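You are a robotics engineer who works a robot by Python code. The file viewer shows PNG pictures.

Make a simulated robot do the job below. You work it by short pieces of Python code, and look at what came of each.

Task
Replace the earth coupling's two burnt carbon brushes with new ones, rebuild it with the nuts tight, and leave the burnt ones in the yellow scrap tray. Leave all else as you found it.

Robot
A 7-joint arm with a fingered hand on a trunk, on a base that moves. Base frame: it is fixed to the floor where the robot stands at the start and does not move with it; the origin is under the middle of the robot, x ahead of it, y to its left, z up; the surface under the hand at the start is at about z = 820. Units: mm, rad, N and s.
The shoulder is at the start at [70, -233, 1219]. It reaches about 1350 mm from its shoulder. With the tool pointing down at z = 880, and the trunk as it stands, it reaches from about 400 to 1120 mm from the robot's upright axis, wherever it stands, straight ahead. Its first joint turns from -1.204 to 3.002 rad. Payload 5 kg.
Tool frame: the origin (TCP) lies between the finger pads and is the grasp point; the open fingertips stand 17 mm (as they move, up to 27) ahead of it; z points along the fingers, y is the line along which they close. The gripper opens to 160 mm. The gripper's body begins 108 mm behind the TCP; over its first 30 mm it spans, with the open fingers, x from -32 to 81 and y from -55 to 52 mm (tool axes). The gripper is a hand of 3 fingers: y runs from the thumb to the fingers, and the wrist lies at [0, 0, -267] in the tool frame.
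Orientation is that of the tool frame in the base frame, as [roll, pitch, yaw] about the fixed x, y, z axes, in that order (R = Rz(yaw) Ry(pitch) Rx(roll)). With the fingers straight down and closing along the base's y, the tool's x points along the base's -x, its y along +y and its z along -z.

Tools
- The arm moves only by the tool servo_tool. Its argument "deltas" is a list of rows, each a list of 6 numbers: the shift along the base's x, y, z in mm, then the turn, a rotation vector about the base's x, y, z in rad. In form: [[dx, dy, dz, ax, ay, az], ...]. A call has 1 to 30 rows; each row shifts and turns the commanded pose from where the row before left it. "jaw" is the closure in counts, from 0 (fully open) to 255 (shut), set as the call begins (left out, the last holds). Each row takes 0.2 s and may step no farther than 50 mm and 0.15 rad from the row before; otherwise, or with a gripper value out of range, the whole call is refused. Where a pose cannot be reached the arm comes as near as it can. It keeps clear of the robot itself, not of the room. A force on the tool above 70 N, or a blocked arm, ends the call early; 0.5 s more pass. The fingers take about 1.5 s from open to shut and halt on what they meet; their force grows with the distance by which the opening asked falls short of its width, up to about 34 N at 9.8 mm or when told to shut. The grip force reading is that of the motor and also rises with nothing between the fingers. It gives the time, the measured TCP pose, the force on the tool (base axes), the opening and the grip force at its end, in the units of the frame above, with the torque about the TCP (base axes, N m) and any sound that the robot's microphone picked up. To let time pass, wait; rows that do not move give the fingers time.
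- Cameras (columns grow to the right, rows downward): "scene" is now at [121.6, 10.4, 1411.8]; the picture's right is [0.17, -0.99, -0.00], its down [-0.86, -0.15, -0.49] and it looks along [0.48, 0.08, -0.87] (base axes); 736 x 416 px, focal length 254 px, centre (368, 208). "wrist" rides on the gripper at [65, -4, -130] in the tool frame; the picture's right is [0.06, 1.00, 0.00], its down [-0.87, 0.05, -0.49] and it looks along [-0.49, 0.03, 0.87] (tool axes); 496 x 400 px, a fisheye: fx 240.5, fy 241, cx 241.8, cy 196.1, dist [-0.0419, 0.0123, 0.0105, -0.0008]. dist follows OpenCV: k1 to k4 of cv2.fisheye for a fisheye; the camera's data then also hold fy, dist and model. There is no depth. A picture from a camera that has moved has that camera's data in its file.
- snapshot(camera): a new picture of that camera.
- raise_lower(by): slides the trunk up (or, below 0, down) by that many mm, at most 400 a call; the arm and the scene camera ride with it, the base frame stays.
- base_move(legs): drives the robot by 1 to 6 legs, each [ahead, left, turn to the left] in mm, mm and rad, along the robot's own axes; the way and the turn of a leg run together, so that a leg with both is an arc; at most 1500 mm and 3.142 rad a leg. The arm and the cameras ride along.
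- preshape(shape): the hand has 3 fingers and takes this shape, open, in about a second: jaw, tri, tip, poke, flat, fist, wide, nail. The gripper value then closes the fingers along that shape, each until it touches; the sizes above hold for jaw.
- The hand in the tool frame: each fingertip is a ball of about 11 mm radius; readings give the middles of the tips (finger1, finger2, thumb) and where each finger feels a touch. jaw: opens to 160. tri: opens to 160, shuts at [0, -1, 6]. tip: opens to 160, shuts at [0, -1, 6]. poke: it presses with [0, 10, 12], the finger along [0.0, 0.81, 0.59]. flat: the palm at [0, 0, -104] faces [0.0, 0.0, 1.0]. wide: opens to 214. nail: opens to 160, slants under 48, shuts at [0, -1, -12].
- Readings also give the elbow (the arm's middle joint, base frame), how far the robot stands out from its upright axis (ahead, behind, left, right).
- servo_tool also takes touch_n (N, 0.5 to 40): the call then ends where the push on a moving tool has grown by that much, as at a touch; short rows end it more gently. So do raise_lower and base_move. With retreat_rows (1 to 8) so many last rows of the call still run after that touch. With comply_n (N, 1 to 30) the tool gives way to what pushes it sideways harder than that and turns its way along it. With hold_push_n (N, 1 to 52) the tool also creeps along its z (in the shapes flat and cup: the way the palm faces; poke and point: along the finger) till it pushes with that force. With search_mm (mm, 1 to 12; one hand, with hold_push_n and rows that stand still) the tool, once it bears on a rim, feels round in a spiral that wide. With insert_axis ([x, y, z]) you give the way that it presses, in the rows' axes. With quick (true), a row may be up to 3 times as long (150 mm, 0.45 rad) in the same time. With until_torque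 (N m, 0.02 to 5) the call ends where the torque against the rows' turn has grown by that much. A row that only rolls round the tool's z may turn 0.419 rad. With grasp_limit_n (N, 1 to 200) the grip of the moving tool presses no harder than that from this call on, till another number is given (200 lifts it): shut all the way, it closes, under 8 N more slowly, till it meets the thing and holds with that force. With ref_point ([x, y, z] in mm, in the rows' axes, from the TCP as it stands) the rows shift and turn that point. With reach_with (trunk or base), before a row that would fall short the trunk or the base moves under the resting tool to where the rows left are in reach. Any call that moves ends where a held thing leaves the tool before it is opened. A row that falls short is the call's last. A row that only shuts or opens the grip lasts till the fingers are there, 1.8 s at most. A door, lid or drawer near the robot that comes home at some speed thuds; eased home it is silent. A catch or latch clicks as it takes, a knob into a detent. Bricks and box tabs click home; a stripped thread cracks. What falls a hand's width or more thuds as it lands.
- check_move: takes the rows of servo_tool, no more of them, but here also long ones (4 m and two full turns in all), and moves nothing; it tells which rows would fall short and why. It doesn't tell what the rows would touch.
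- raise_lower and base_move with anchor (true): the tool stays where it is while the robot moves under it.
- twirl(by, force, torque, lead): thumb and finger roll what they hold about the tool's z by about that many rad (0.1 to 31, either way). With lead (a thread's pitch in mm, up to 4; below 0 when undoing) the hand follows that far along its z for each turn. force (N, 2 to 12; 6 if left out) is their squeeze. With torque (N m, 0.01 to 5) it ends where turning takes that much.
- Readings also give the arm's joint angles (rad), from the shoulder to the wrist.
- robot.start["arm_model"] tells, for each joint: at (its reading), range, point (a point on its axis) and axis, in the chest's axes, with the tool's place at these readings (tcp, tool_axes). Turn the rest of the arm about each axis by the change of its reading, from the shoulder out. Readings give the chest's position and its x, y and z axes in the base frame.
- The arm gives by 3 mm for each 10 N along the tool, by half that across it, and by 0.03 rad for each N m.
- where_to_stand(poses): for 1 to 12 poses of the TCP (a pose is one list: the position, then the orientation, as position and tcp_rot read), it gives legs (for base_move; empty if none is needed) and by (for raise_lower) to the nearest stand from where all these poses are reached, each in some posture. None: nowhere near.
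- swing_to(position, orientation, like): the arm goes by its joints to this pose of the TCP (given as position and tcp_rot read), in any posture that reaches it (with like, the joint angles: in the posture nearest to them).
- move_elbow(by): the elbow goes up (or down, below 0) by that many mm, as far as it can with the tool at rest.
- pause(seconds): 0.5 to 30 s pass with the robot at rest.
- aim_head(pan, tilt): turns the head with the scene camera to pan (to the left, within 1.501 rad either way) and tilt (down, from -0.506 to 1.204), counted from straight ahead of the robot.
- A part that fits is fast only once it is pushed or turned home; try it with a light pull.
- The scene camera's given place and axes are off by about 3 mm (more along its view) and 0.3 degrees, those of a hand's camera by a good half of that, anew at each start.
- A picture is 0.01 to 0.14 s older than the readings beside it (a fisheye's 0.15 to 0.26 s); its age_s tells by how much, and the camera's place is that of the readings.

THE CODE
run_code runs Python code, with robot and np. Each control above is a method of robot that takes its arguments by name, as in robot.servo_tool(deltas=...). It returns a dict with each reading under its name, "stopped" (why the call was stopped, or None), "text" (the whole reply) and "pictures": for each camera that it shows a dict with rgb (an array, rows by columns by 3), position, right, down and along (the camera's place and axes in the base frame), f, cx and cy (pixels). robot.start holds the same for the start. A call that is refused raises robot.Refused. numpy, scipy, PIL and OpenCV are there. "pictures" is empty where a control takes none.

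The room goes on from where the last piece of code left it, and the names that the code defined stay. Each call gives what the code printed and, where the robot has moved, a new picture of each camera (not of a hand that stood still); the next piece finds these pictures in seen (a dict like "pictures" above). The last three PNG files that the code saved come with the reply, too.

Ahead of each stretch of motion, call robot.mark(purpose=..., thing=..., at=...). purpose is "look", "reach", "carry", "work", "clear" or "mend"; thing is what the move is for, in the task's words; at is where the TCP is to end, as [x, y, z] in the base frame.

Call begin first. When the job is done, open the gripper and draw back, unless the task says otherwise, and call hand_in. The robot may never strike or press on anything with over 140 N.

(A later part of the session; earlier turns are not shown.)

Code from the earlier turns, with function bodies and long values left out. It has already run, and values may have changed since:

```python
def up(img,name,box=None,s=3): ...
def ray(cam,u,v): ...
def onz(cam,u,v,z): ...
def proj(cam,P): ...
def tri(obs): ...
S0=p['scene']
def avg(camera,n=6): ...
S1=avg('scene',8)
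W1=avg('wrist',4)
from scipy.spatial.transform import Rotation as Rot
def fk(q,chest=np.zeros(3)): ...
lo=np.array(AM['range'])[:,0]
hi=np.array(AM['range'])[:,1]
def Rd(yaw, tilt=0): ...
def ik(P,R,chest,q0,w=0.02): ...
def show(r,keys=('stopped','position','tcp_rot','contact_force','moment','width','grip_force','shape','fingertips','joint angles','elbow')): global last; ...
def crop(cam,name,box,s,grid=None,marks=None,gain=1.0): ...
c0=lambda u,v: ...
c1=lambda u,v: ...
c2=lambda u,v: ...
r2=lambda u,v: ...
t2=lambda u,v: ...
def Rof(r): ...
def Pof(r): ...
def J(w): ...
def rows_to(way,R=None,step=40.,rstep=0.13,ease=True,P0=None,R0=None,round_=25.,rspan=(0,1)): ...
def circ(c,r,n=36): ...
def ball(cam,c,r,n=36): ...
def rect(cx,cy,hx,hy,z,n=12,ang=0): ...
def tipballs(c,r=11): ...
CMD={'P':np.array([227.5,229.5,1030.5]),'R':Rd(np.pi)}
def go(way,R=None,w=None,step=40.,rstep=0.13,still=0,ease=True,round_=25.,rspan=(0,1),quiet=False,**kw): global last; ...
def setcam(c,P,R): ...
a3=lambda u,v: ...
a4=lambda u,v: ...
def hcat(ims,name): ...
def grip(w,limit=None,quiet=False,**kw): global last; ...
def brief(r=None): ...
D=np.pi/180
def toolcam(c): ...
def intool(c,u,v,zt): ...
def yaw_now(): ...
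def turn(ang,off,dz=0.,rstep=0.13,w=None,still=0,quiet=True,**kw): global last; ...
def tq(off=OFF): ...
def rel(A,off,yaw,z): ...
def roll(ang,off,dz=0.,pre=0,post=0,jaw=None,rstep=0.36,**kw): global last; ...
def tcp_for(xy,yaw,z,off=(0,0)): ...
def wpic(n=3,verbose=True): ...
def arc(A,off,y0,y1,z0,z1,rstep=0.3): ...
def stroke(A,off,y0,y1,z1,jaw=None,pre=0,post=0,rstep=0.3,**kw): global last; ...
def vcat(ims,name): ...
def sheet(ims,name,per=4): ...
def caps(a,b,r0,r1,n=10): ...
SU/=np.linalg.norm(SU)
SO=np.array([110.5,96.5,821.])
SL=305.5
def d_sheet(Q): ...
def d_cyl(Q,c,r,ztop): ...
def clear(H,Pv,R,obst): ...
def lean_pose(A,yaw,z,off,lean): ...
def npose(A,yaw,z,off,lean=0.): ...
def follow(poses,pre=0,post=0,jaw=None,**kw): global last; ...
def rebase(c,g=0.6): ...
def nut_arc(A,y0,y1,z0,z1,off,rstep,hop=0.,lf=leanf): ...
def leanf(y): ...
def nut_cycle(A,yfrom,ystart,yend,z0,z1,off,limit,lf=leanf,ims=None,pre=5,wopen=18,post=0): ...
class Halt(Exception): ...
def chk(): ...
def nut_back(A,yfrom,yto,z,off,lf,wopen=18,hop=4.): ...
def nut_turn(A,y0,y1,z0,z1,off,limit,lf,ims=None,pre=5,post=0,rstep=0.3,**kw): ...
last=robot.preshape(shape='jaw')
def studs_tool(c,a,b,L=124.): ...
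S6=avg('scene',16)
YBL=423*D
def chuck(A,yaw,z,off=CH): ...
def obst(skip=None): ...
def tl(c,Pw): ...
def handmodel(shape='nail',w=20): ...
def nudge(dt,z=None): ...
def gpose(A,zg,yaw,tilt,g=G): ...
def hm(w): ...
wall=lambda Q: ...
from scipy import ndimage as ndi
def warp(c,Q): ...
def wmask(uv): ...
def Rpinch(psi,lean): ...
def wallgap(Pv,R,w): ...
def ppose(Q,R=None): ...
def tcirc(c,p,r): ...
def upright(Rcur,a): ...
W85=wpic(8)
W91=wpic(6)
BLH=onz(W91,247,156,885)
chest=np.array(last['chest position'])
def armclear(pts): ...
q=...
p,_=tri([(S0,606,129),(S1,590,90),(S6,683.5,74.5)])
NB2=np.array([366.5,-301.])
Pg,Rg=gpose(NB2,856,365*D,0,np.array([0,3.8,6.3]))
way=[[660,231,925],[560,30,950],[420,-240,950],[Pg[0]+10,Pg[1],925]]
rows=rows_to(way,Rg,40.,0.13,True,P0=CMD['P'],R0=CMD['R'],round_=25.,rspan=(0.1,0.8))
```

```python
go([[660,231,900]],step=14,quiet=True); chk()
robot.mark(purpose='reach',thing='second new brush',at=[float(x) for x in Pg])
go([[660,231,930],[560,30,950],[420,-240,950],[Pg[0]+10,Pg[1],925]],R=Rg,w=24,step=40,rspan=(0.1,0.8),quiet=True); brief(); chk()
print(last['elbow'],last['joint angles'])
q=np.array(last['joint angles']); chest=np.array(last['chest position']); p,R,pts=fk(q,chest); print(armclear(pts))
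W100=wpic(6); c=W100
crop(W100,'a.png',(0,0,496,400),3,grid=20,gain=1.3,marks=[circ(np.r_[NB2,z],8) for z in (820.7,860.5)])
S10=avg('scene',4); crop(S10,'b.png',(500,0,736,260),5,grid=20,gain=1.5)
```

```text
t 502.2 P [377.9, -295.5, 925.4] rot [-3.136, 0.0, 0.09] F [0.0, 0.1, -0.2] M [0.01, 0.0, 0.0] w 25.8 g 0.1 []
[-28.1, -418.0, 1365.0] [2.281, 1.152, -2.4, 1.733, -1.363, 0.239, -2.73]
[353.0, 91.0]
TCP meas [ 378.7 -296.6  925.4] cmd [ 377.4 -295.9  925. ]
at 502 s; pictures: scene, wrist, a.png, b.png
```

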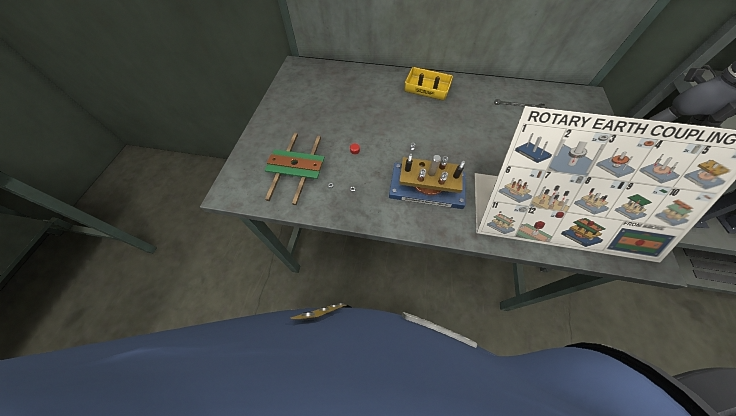

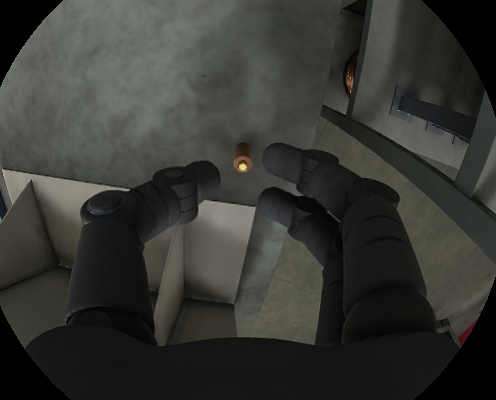

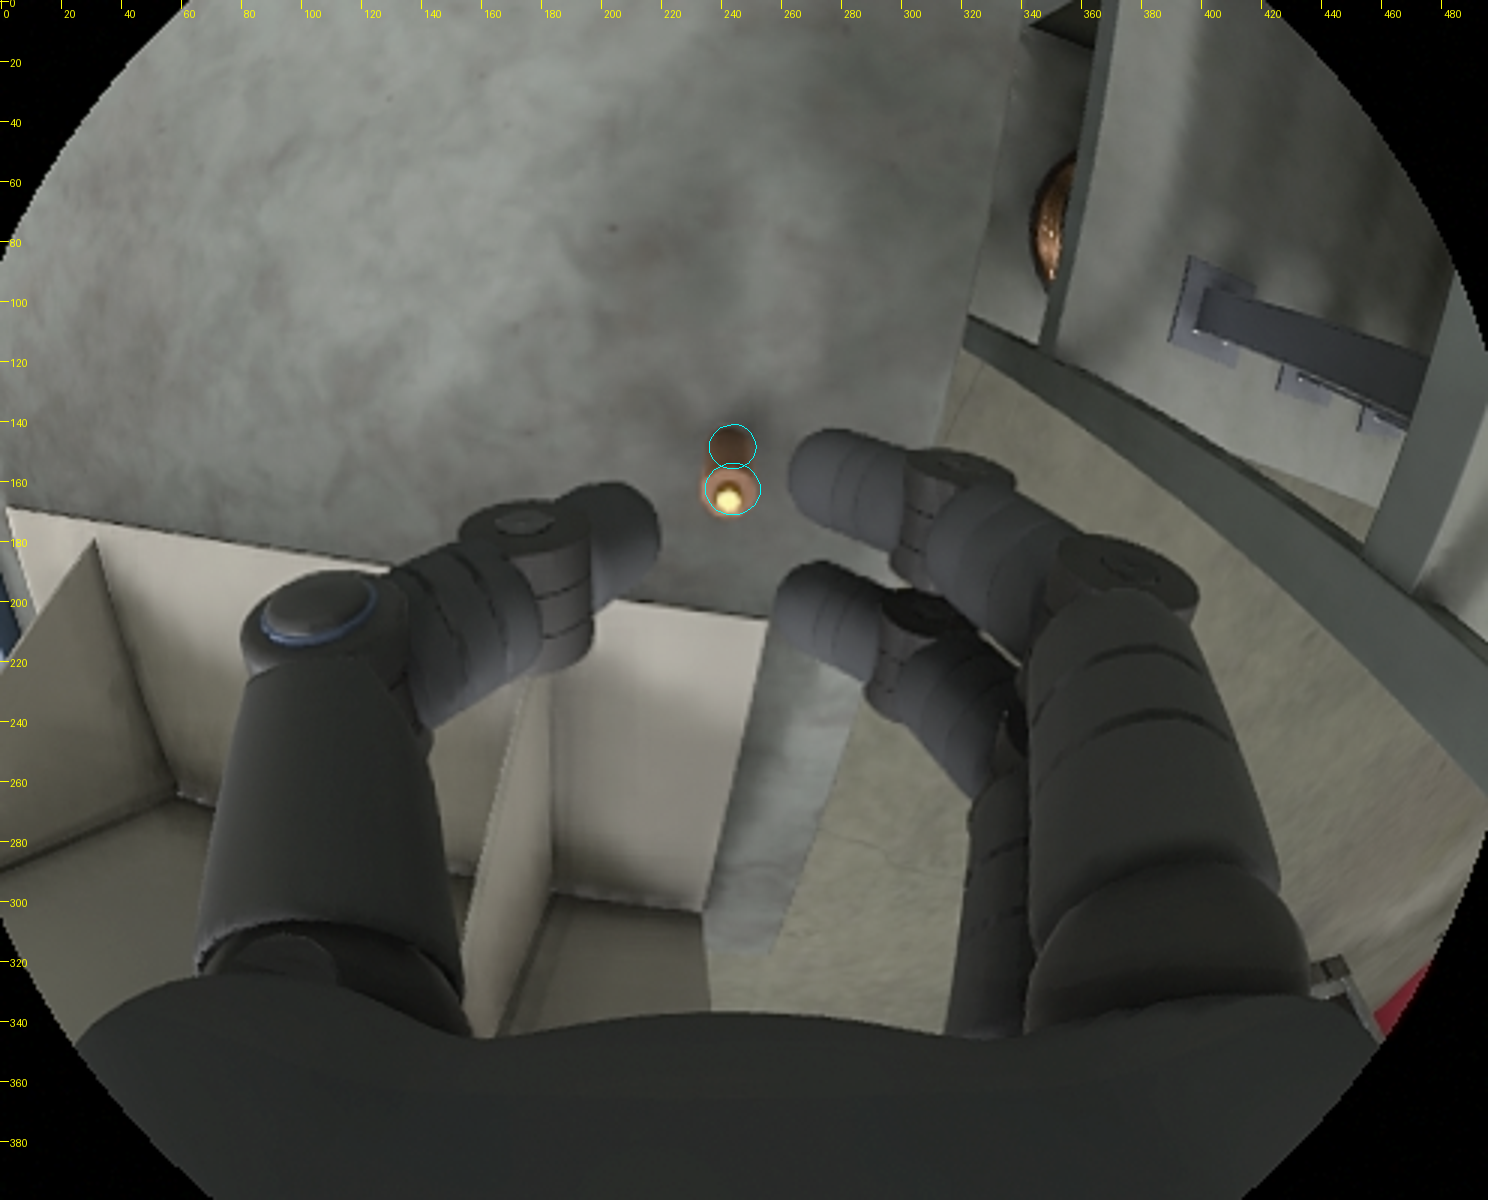

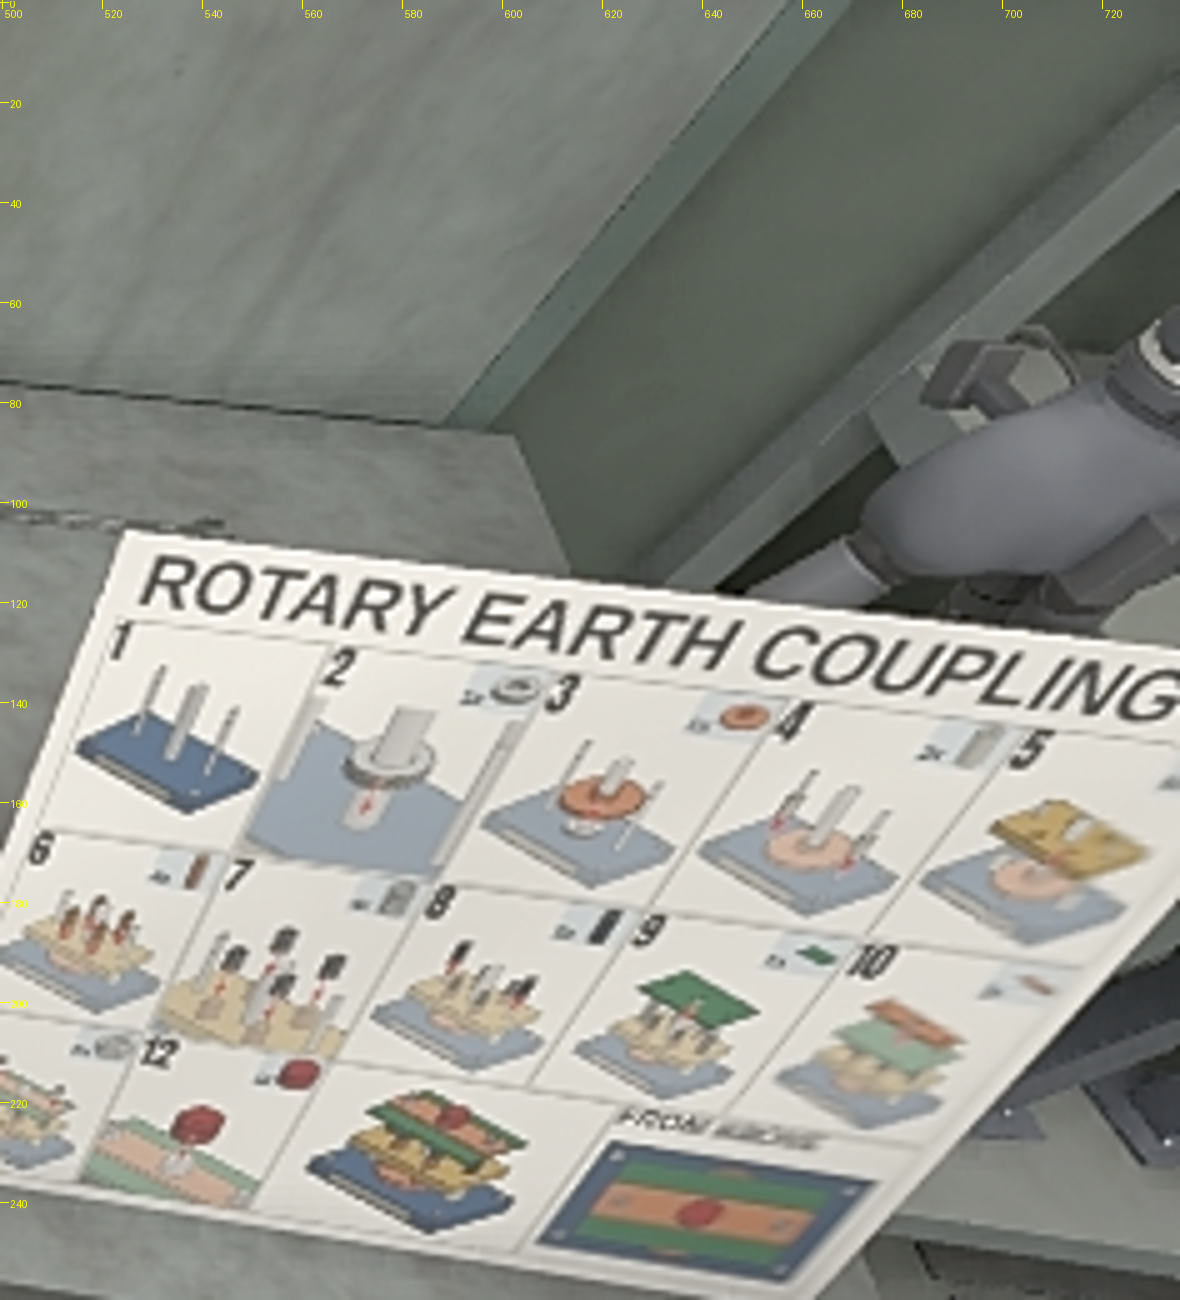

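```python
NB2=onz(c,242.4,163.5,860.5)[:2]; print(NB2,onz(c,242.5,149.3,820.7))
Gc=np.array([0,3.6,6.3])
cur=c['P']+c['R']@Gc; d=np.r_[NB2,856.]-cur; print(d)
P0=CMD['P'].copy()
go([P0+[d[0],d[1],-35],P0+d],step=10,round_=10,touch_n=4,quiet=True); brief(); chk()
q=np.array(last['joint angles']); chest=np.array(last['chest position']); p,R,pts=fk(q,chest); print(armclear(pts))
W101=wpic(6); c=W101; cur=c['P']+c['R']@Gc; print(cur)
crop(W101,'a.png',(200,130,290,220),10,grid=10,gain=1.7,marks=[circ(np.r_[cur[:2],z],8) for z in (820.7,860.5)])
```

```text
[ 365.538 -299.915] [ 365.436 -299.869  820.7  ]
[-12.249   1.533 -63.049]
t 505.3 P [365.2, -295.2, 862.8] rot [-3.136, 0.0, 0.09] F [-0.3, -0.2, -0.9] M [-0.03, 0.01, 0.03] w 25.8 g 0.1 []
[336.0, 33.0]
TCP meas [ 365.9 -296.   861.7] cmd [ 365.1 -294.4  862. ]
[ 365.035 -300.895  855.405]
at 505 s; pictures: scene, wrist, a.png
```

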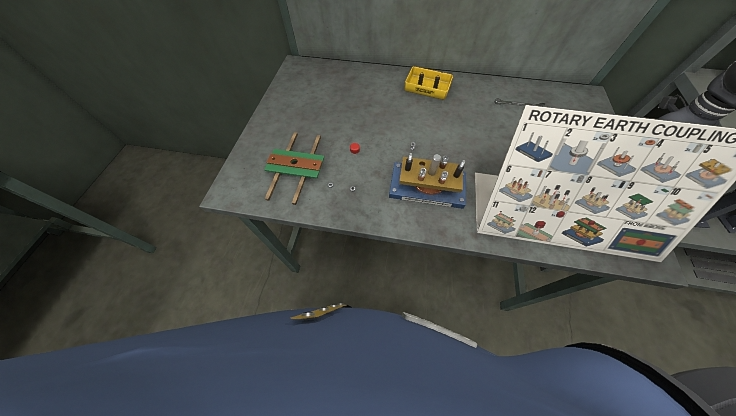

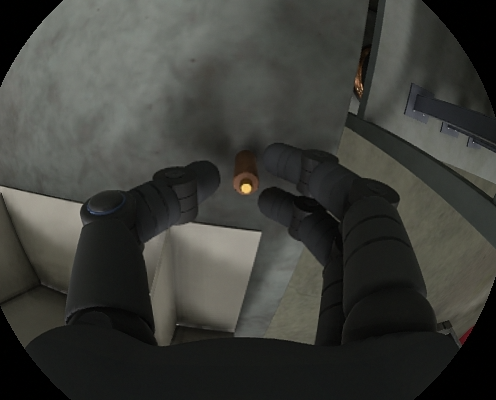

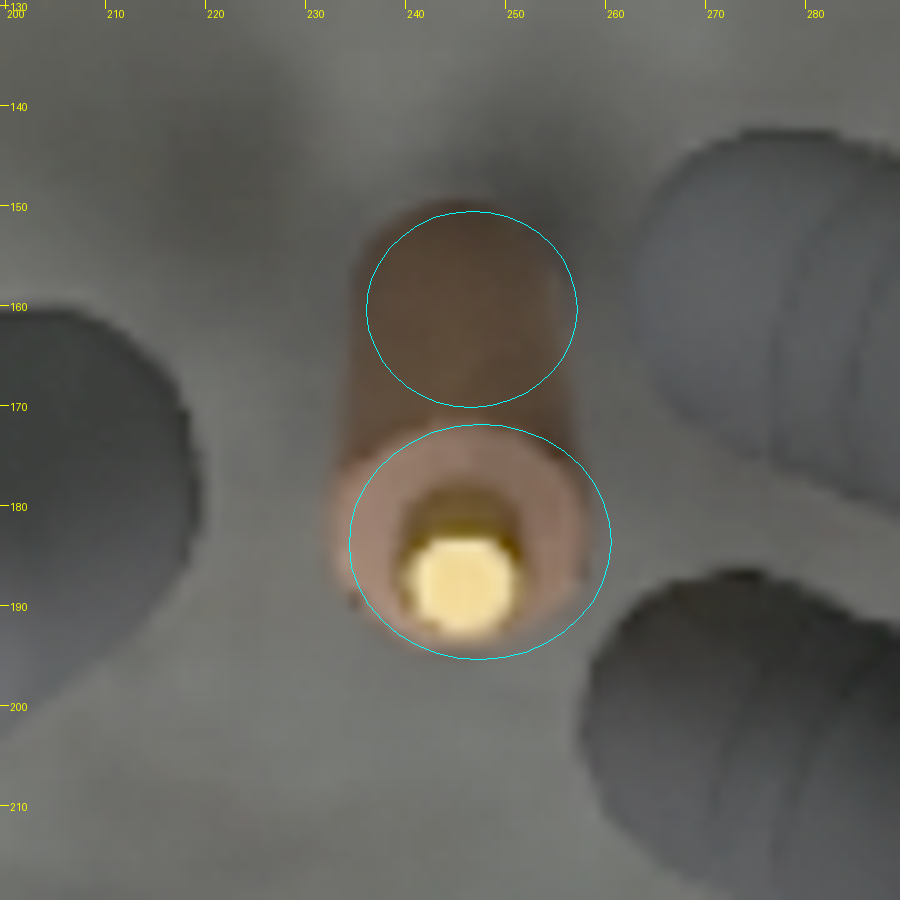

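```python
grip(0,limit=6,quiet=True); brief()
go([],still=3,quiet=True); brief(); print(last['fingertips'])
W102=wpic(6); c=W102
crop(W102,'a.png',(200,130,290,220),10,grid=10,gain=1.9,marks=[tcirc(c,np.array([0.3,2.6,2]),7.8),tcirc(c,np.array([0.3,2.6,42]),7.8)])
```

```text
t 506.8 P [365.2, -295.0, 863.1] rot [-3.136, 0.002, 0.09] F [0.4, 0.8, 0.0] M [-0.01, 0.03, -0.01] w 1.6 g 5.9 ['mean force: [0.17, 0.02, 0.05]', 'touch: [[6.6, 4.8, 6.8], [-6.7, 7.0, 5.4], [0.8, -4.8, 5.5]]']
t 507.6 P [365.3, -294.9, 863.0] rot [-3.136, 0.002, 0.09] F [0.9, 0.4, 0.2] M [0.02, -0.03, -0.01] w 1.4 g 4.2 ['mean force: [-0.13, 0.09, 0.4]', 'touch: [[7.2, 6.0, 7.1], [-8.2, 6.3, 5.5], [0.4, -3.1, 5.2]]']
[[14.5, 10.2, 6.6], [-15.0, 11.5, 5.6], [0.7, -13.1, 4.7]]
TCP meas [ 365.9 -295.7  862. ] cmd [ 365.1 -294.4  862. ]
at 508 s; pictures: scene, wrist, a.png
```

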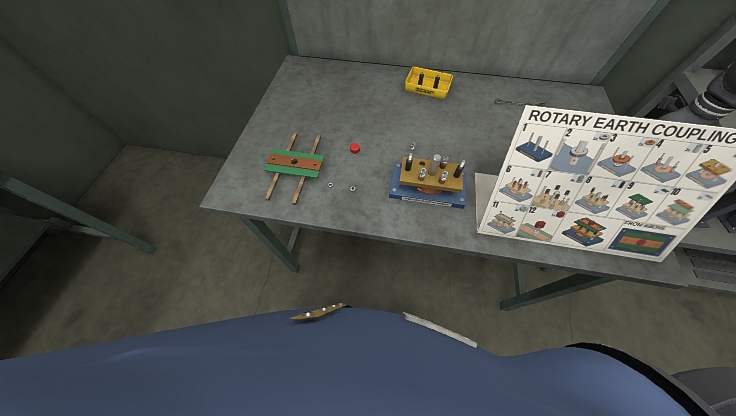

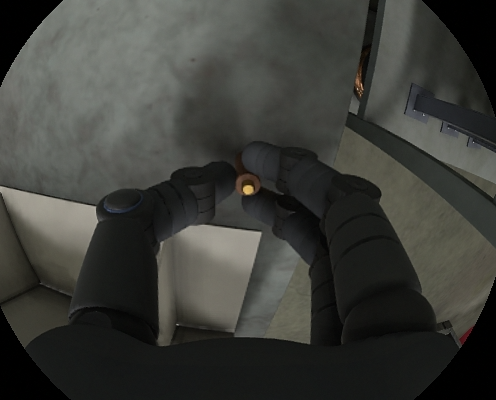

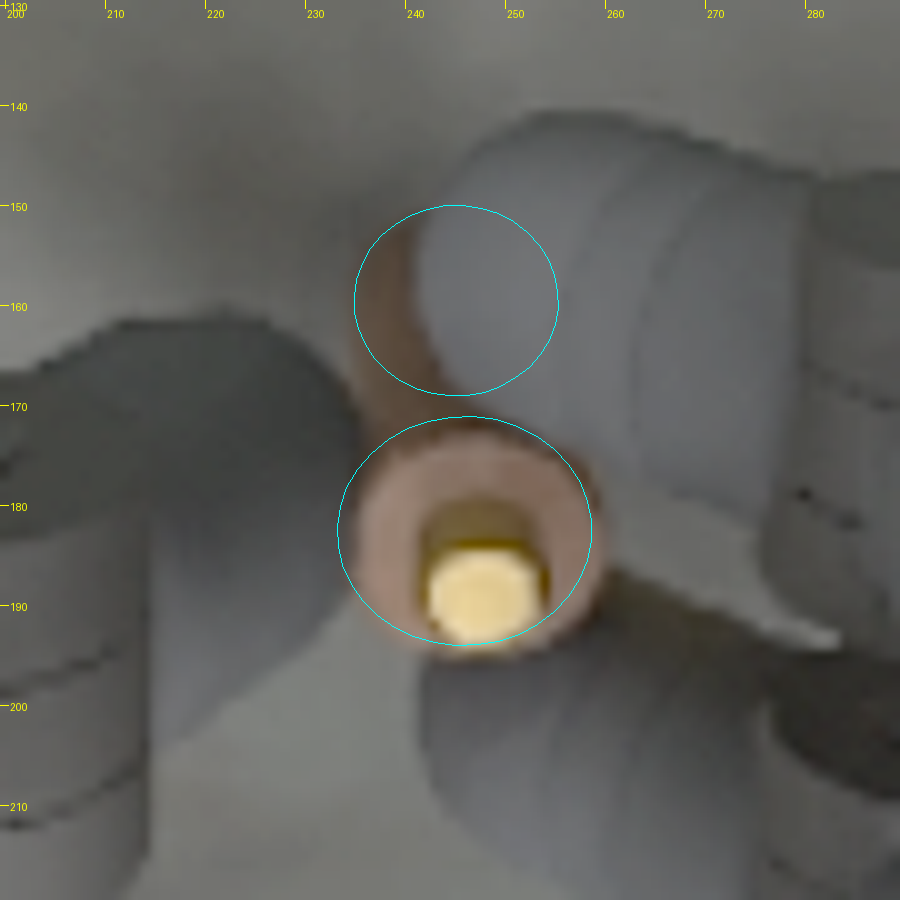

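```python
P0=CMD['P'].copy()
robot.mark(purpose='carry',thing='second new brush',at=[253.,257.5,907.])
way=[[P0[0]+3,P0[1],915],[400,-200,990],[400,190,1010],[252.5,257.0,1010],[252.5,257.0,945]]
Rt=Rd(YBL)
rows=rows_to(way,Rt,40.,0.13,True,P0=CMD['P'],R0=CMD['R'],round_=30.,rspan=(0.25,0.85))
print(len(rows),robot.check_move(deltas=rows)['text'][:100])
go(way,R=Rt,step=40,round_=30,rspan=(0.25,0.85),quiet=True); brief(); chk()
W103=wpic(8); c=W103
crop(W103,'b.png',(120,60,330,270),7,grid=10,gain=1.3)
top=np.array([-0.3,3.4,2.]); foot=np.array([0.3,2.6,42.])
crop(c,'a.png',(220,130,275,205),18,grid=5,gain=1.6,marks=[circ(BLH,8),tcirc(c,top,7.8),tcirc(c,foot,7.8)])
```

```text
21 every row is in reach
fingertips at the last pose, as now bent (base frame): [[269.0, 266.0, 939.0],
t 512.4 P [253.1, 255.5, 945.0] rot [-3.137, -0.001, 1.101] F [0.1, -0.4, -0.1] M [0.01, 0.01, -0.02] w 0.7 g 3.9 ['touch: [[7.7, 6.4, 7.5], [-8.5, 7.2, 5.6], [0.3, -2.8, 5.4]]']
TCP meas [253.7 255.1 945.3] cmd [252.5 257.  945. ]
at 512 s; pictures: scene, wrist, b.png, a.png
```

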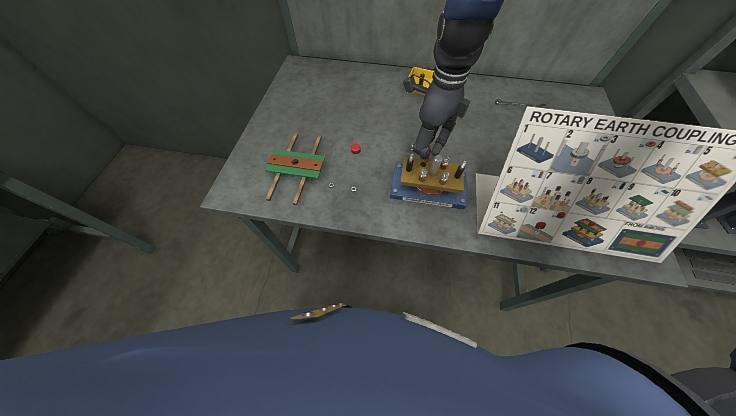

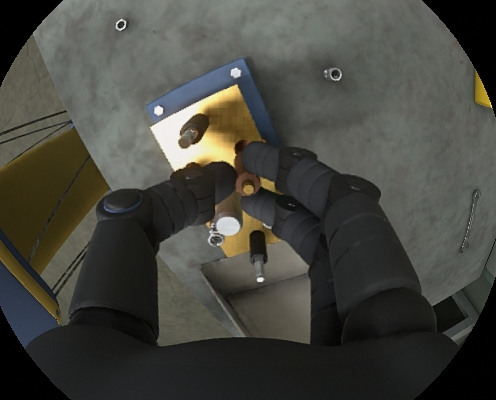

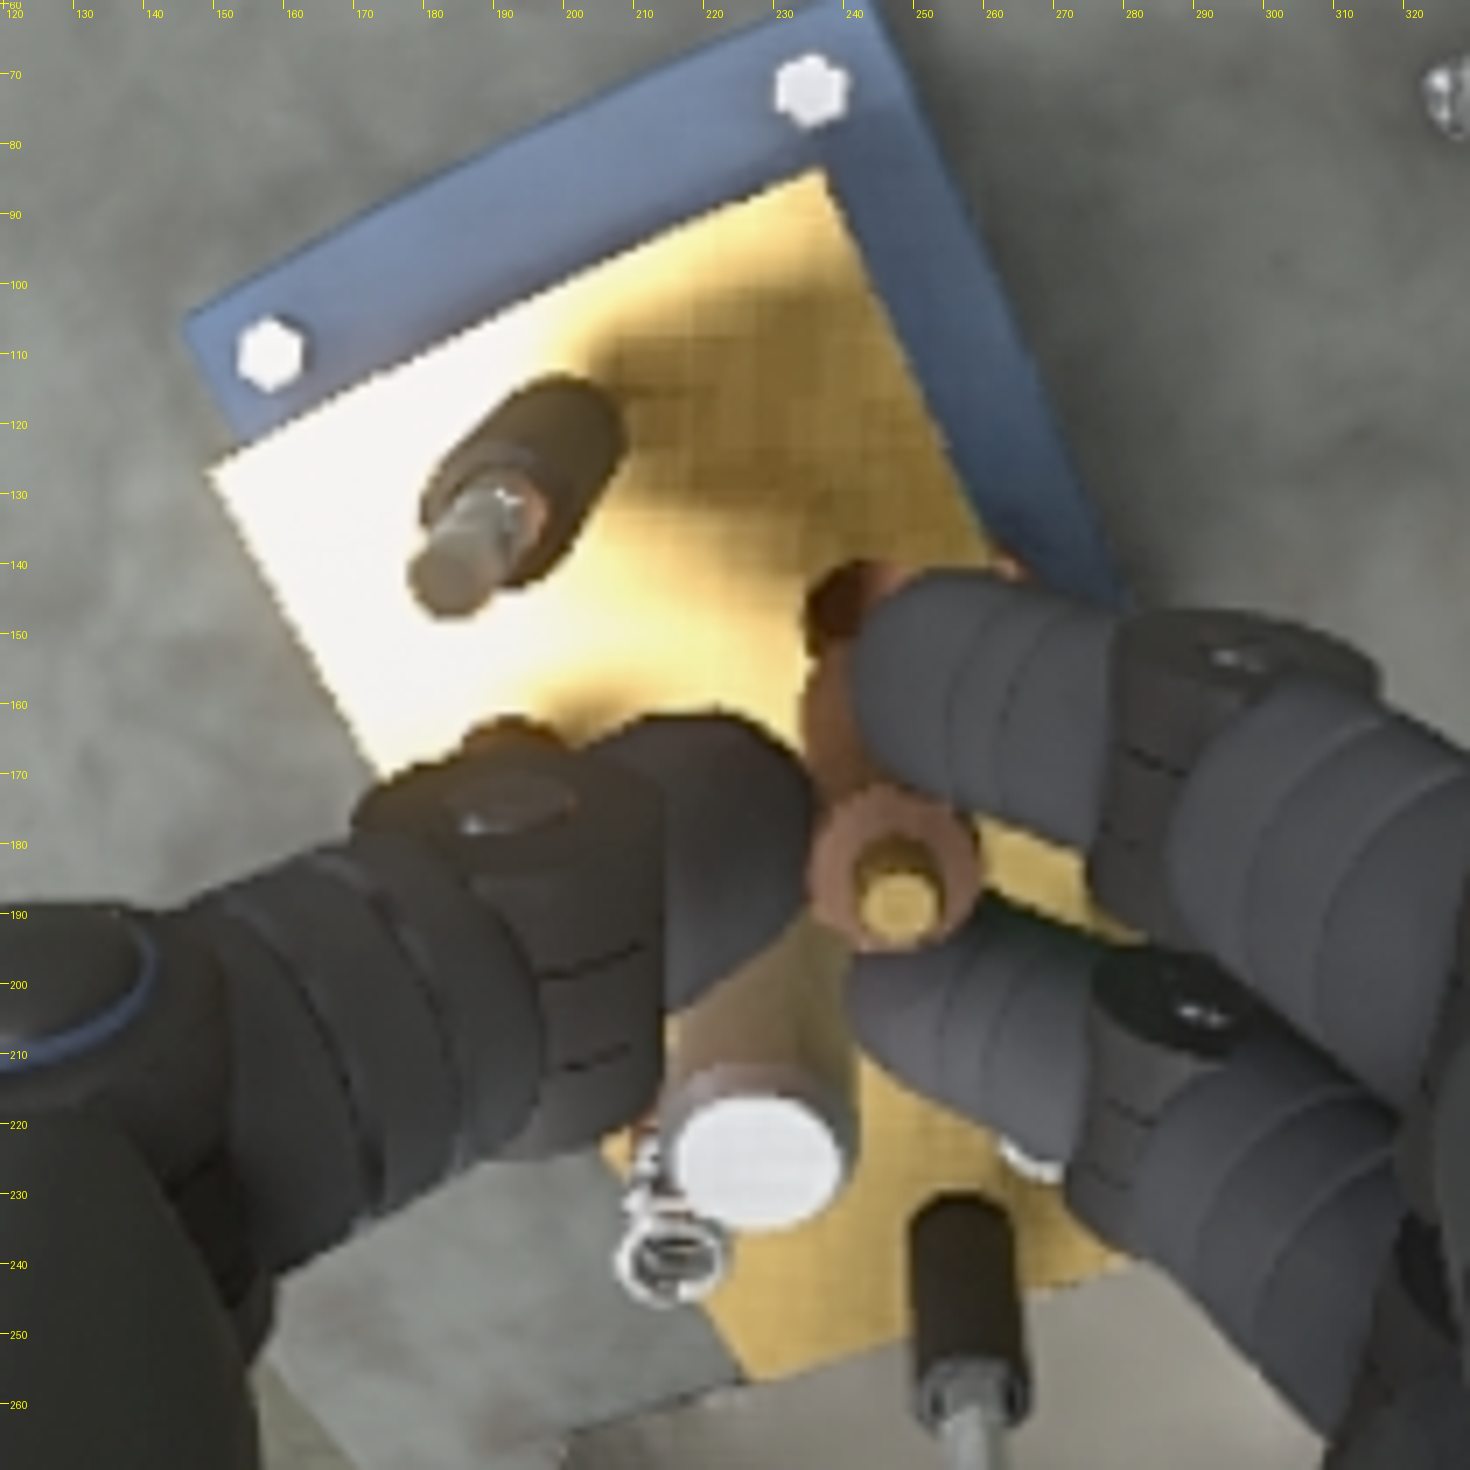

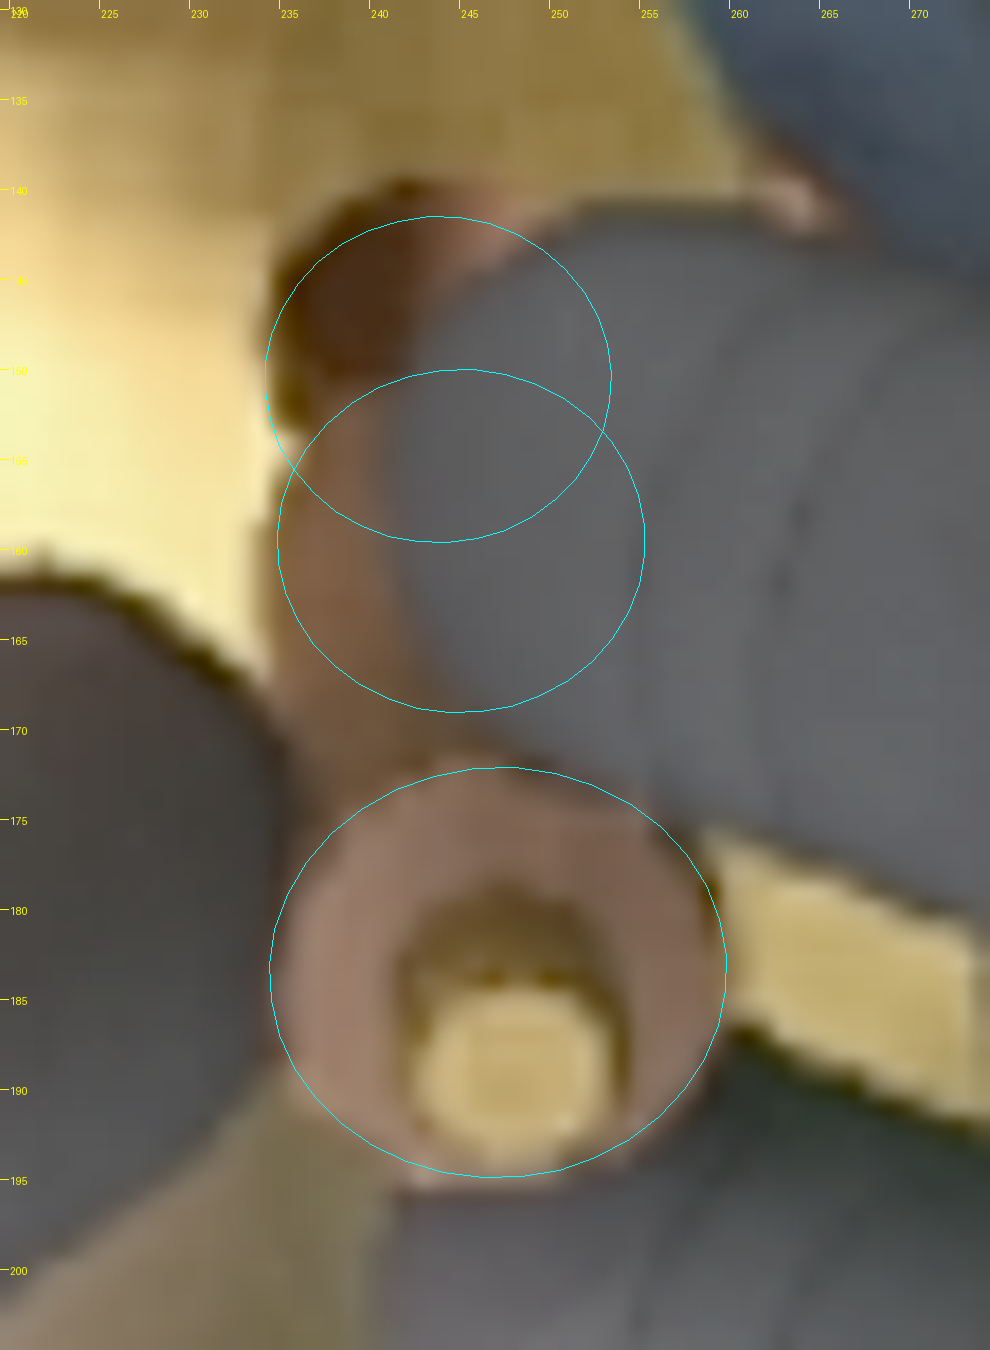

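```python
top=np.array([-0.5,3.4,2.]); foot=np.array([0.2,2.2,42.])
hole=onz(c,243.8,148.6,885); print(tl(c,hole),tl(c,onz(c,237.2,83.3,885)+[-16,-52,0]))
dR=upright(c['R'],foot-top); Rn=dR@CMD['R']
fw=c['P']+c['R']@foot
d=np.r_[hole[:2],888.5]-fw; d[:2]*=0.85
Pn=CMD['P']+CMD['R']@foot+d-Rn@foot
print(d,Pn,Rot.from_matrix(dR).as_rotvec())
go([Pn],R=Rn,step=4,quiet=True,touch_n=3); brief(); chk()
W104=wpic(8); c=W104
hcat([crop(c,None,(220,130,275,205),18,grid=5,gain=1.6,marks=[tcirc(c,foot,7.8),circ(np.r_[(c['P']+c['R']@foot)[:2],885],8)]),crop(c,None,(220,72,250,102),18,grid=5)],'a.png')
```

```text
[ 3.2  1.5 60.2] [ 3.5  2.2 60.2]
[  0.61    2.577 -14.738] [252.16  260.867 930.159] [-0.031 -0.023  0.   ]
t 513.8 P [251.7, 259.8, 931.0] rot [3.112, 0.013, 1.101] F [0.3, 0.3, -0.3] M [-0.04, -0.02, -0.01] w 1.0 g 3.9 ['touch: [[7.5, 6.2, 6.6], [-7.7, 7.2, 5.8], [0.6, -3.0, 4.2]]']
TCP meas [252.2 259.3 930.5] cmd [252.2 260.9 930.2]
at 514 s; pictures: scene, wrist, a.png
```

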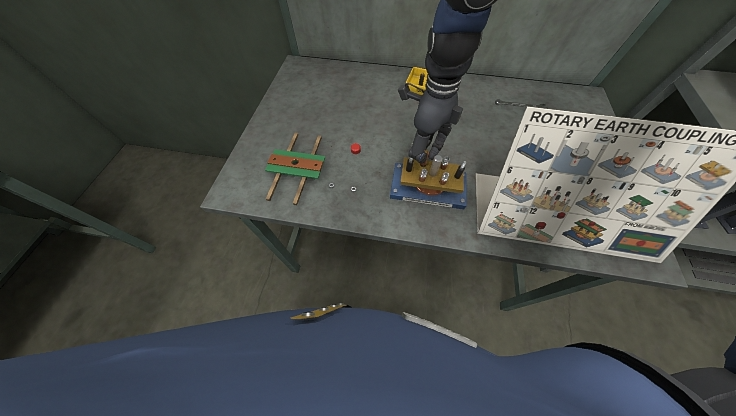

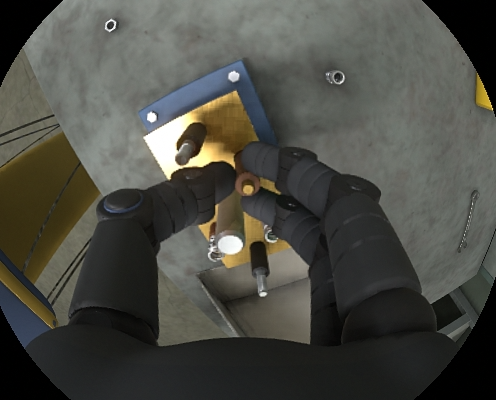

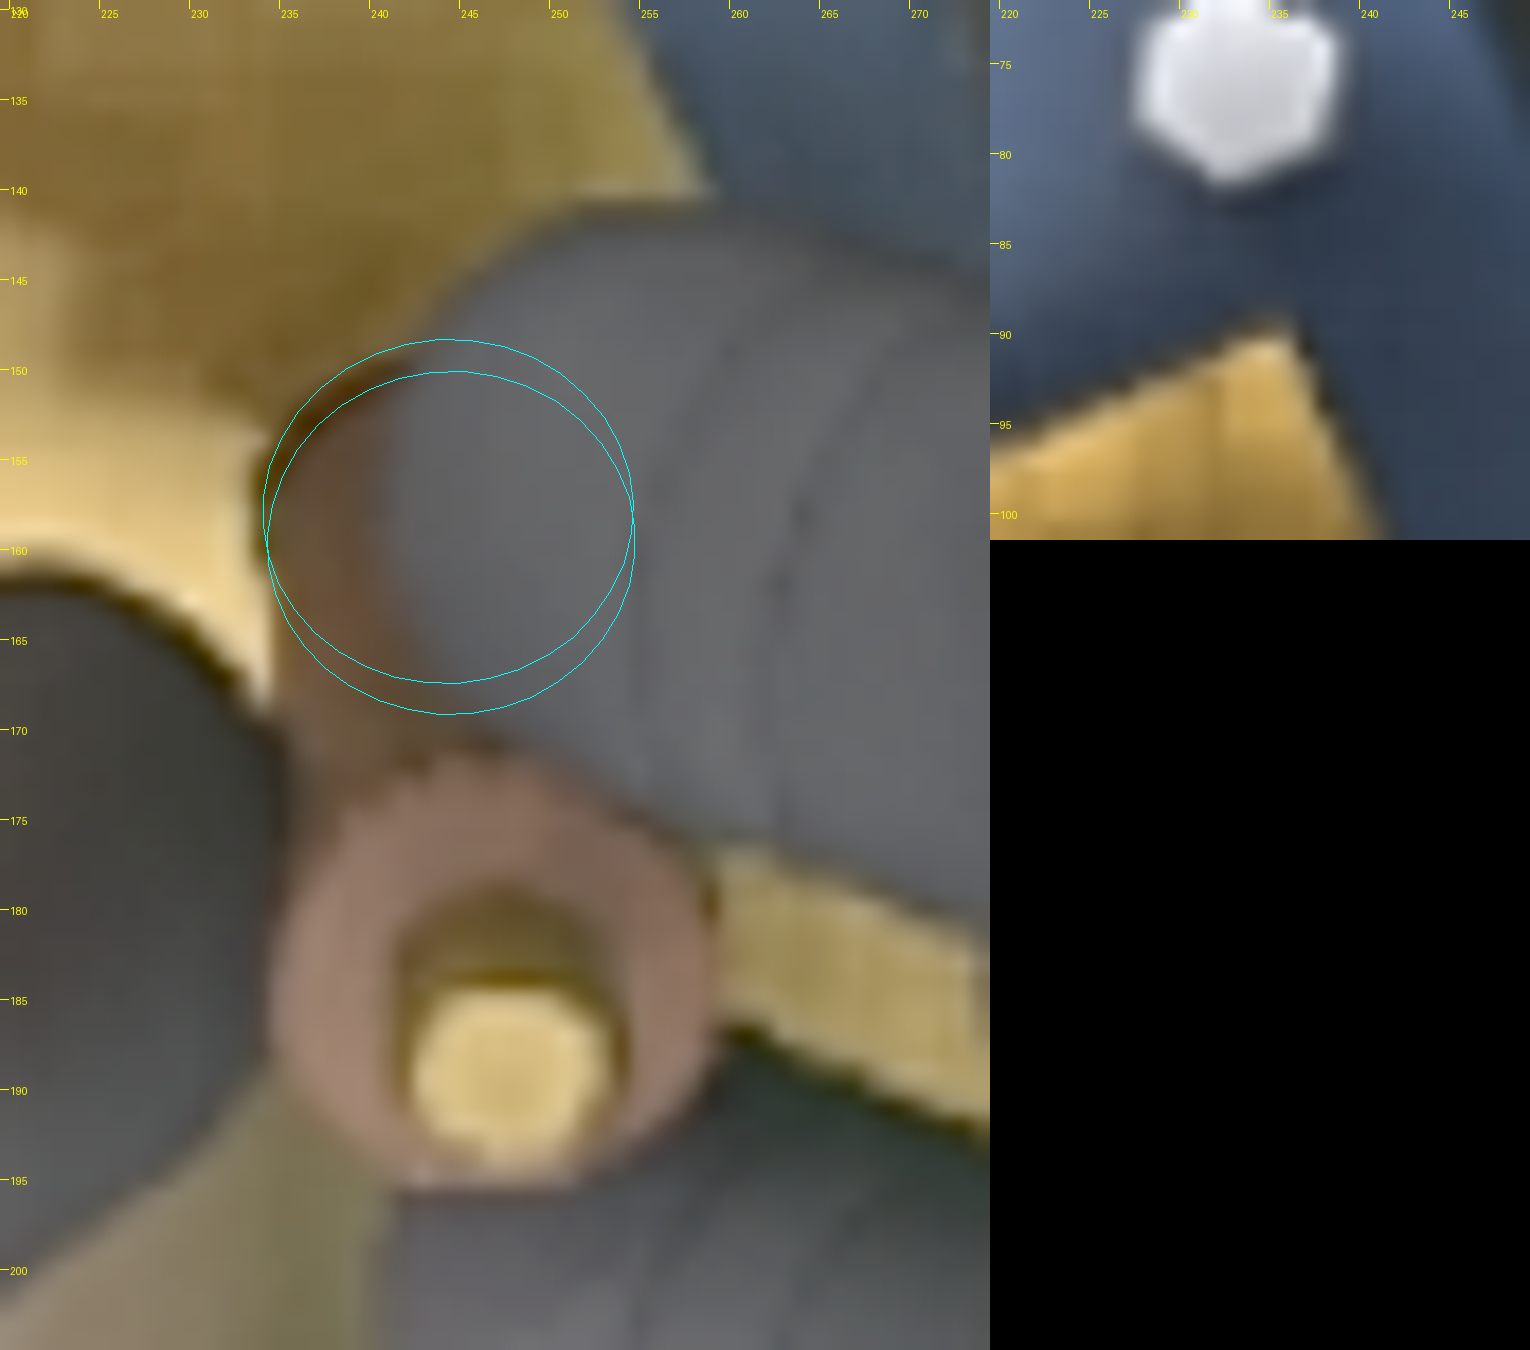

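```python
robot.mark(purpose='work',thing='second new brush into its hole',at=[252.,260.5,906.5])
Pa=nudge((-0.3,-0.2),929.); Pb=nudge((-0.3,-0.2),921.); Pc=nudge((-0.3,-0.2),906.3)
go([Pa,Pb],step=1.5,round_=0.5,ease=False,touch_n=1.5,quiet=True); brief()
if not last['stopped']:
    go([Pc],step=4,touch_n=2.5,quiet=True); brief()
W105=wpic(8); c=W105
crop(W105,'b.png',(150,100,320,260),8,grid=10,gain=1.5)
```

```text
t 515.3 P [252.1, 259.8, 926.0] rot [3.112, 0.011, 1.101] F [0.5, -0.6, 0.4] M [0.0, -0.02, -0.02] w 1.0 g 4.5 ['touch: [[7.7, 6.1, 6.1], [-8.5, 7.7, 6.2], [0.7, -3.2, 5.0]]', "stopped in row 5: the force on the tool changed by as much as was asked; the commanded pose now lies on the row's line, as far along as the tool got"]
TCP meas [252.6 259.5 926.3] cmd [252.1 259.8 926. ]
at 515 s; pictures: scene, wrist, b.png
```

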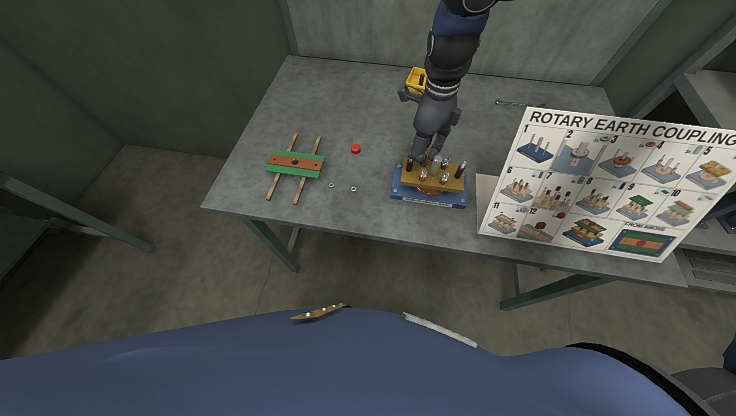

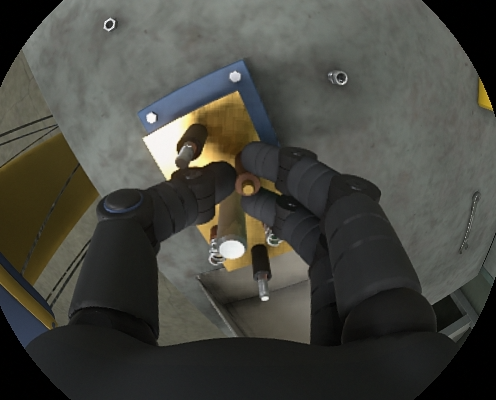

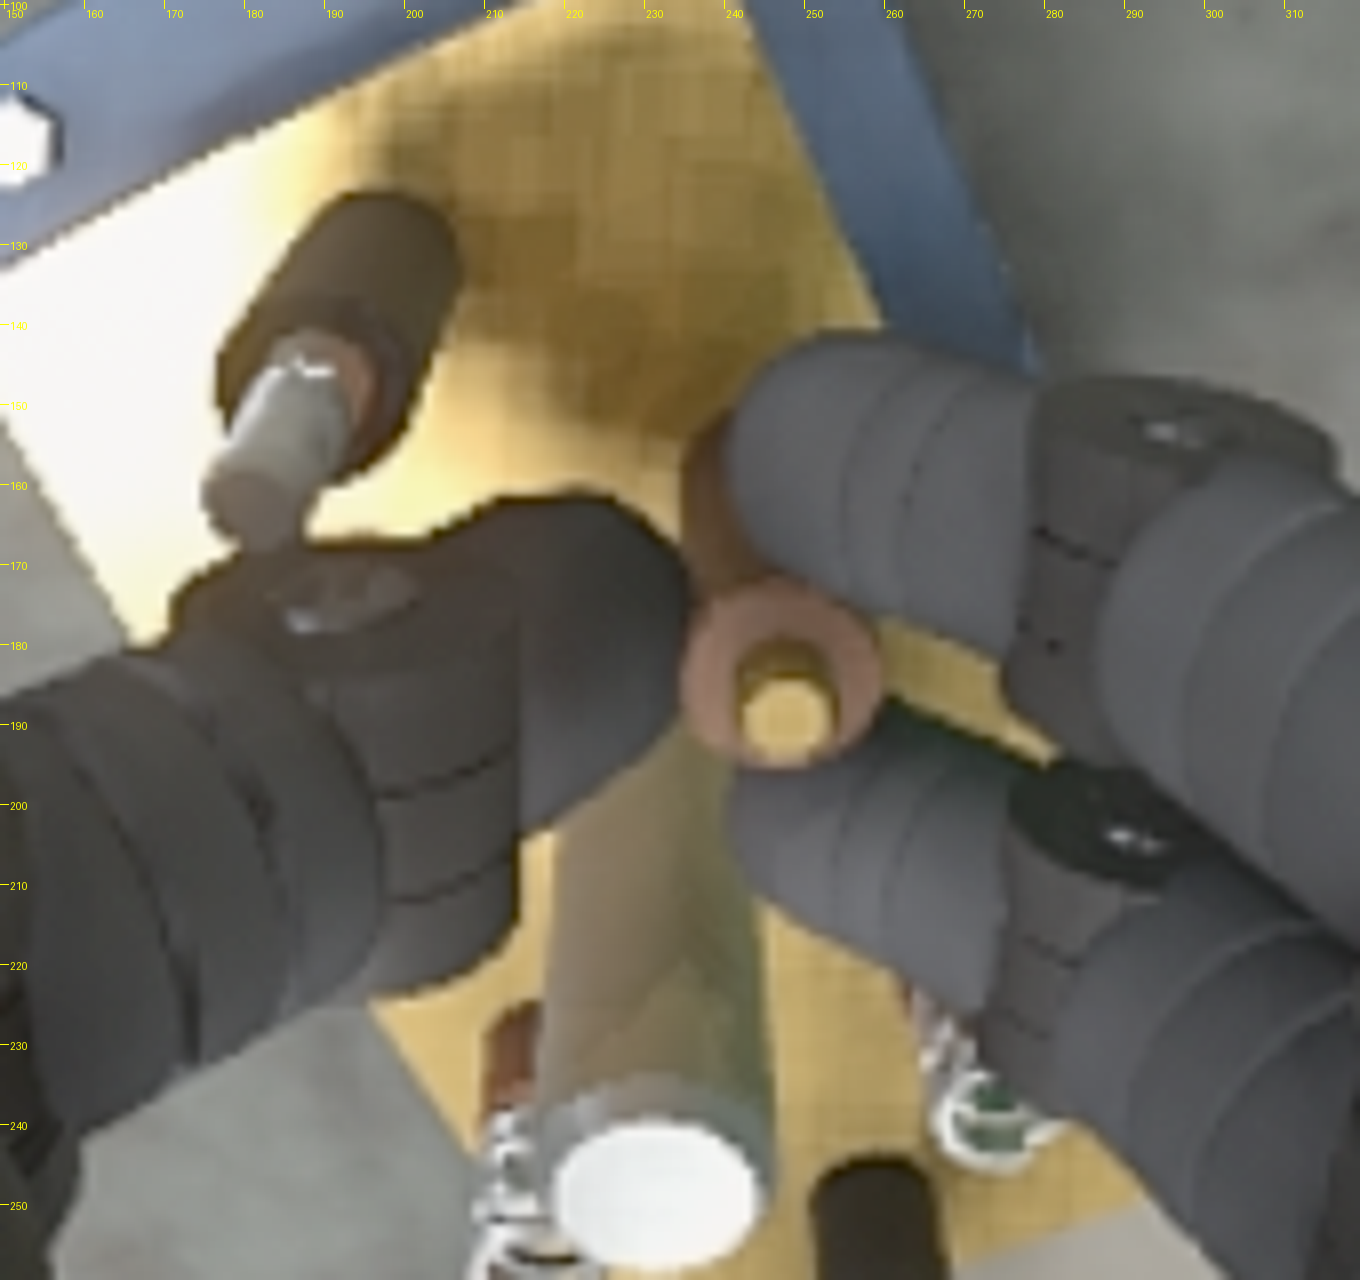

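```python
hcat([crop(c,None,(220,130,275,205),18,grid=5,gain=2.0,marks=[tcirc(c,foot,7.8)]),crop(c,None,(220,72,250,102),18,grid=5)],'a.png')
def corner(c,guess,z=885,sgn=1):
    """sub-pixel holder corner from its two edges (yellow against blue); sgn=+1: far-left corner, -1: near-right"""
    k=onz(c,*guess,z); f=c['rgb'].astype(float); f=(f[...,0]-f[...,2])/(f.sum(2)+30)
    out=[]
    for ax in (0,1):
        offs=[]
        for t in np.arange(4,26,1.):
            s=np.linspace(-4,4,81); Q=np.tile(k,(81,1)); Q[:,ax]+=s; Q[:,1-ax]-=sgn*t
            uv=proj(c,Q); v=ndi.map_coordinates(f,[uv[:,1],uv[:,0]],order=1); g=np.abs(np.gradient(v))**2
            offs.append((s*g).sum()/g.sum())
        out.append(np.median(offs))
    return k+[out[0],out[1],0]
for W,g,hp in ((W91,(238,89.5),(247,156)),(W103,(237.2,83.3),(243.8,148.6)),(W85,(238.3,88.3),(245.5,151.3))):
    k=corner(W,g); print(k,onz(W,*hp,885)-k)
for W,g in ((W104,(235.8,90)),(W105,(237,90))):
    k=corner(W,g); print(k,tl(W,k+[-16,-52,0]))
```

```text
[272.187 306.9   885.   ] [-16.138 -52.939   0.   ]
[273.071 308.419 885.   ] [-16.327 -52.738   0.   ]
[272.763 307.749 885.   ] [-16.044 -52.159   0.   ]
[271.087 307.705 885.   ] [-0.   1.7 45.7]
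[272.507 307.538 885.   ] [-0.   2.8 41.5]
at 515 s; pictures: a.png
```

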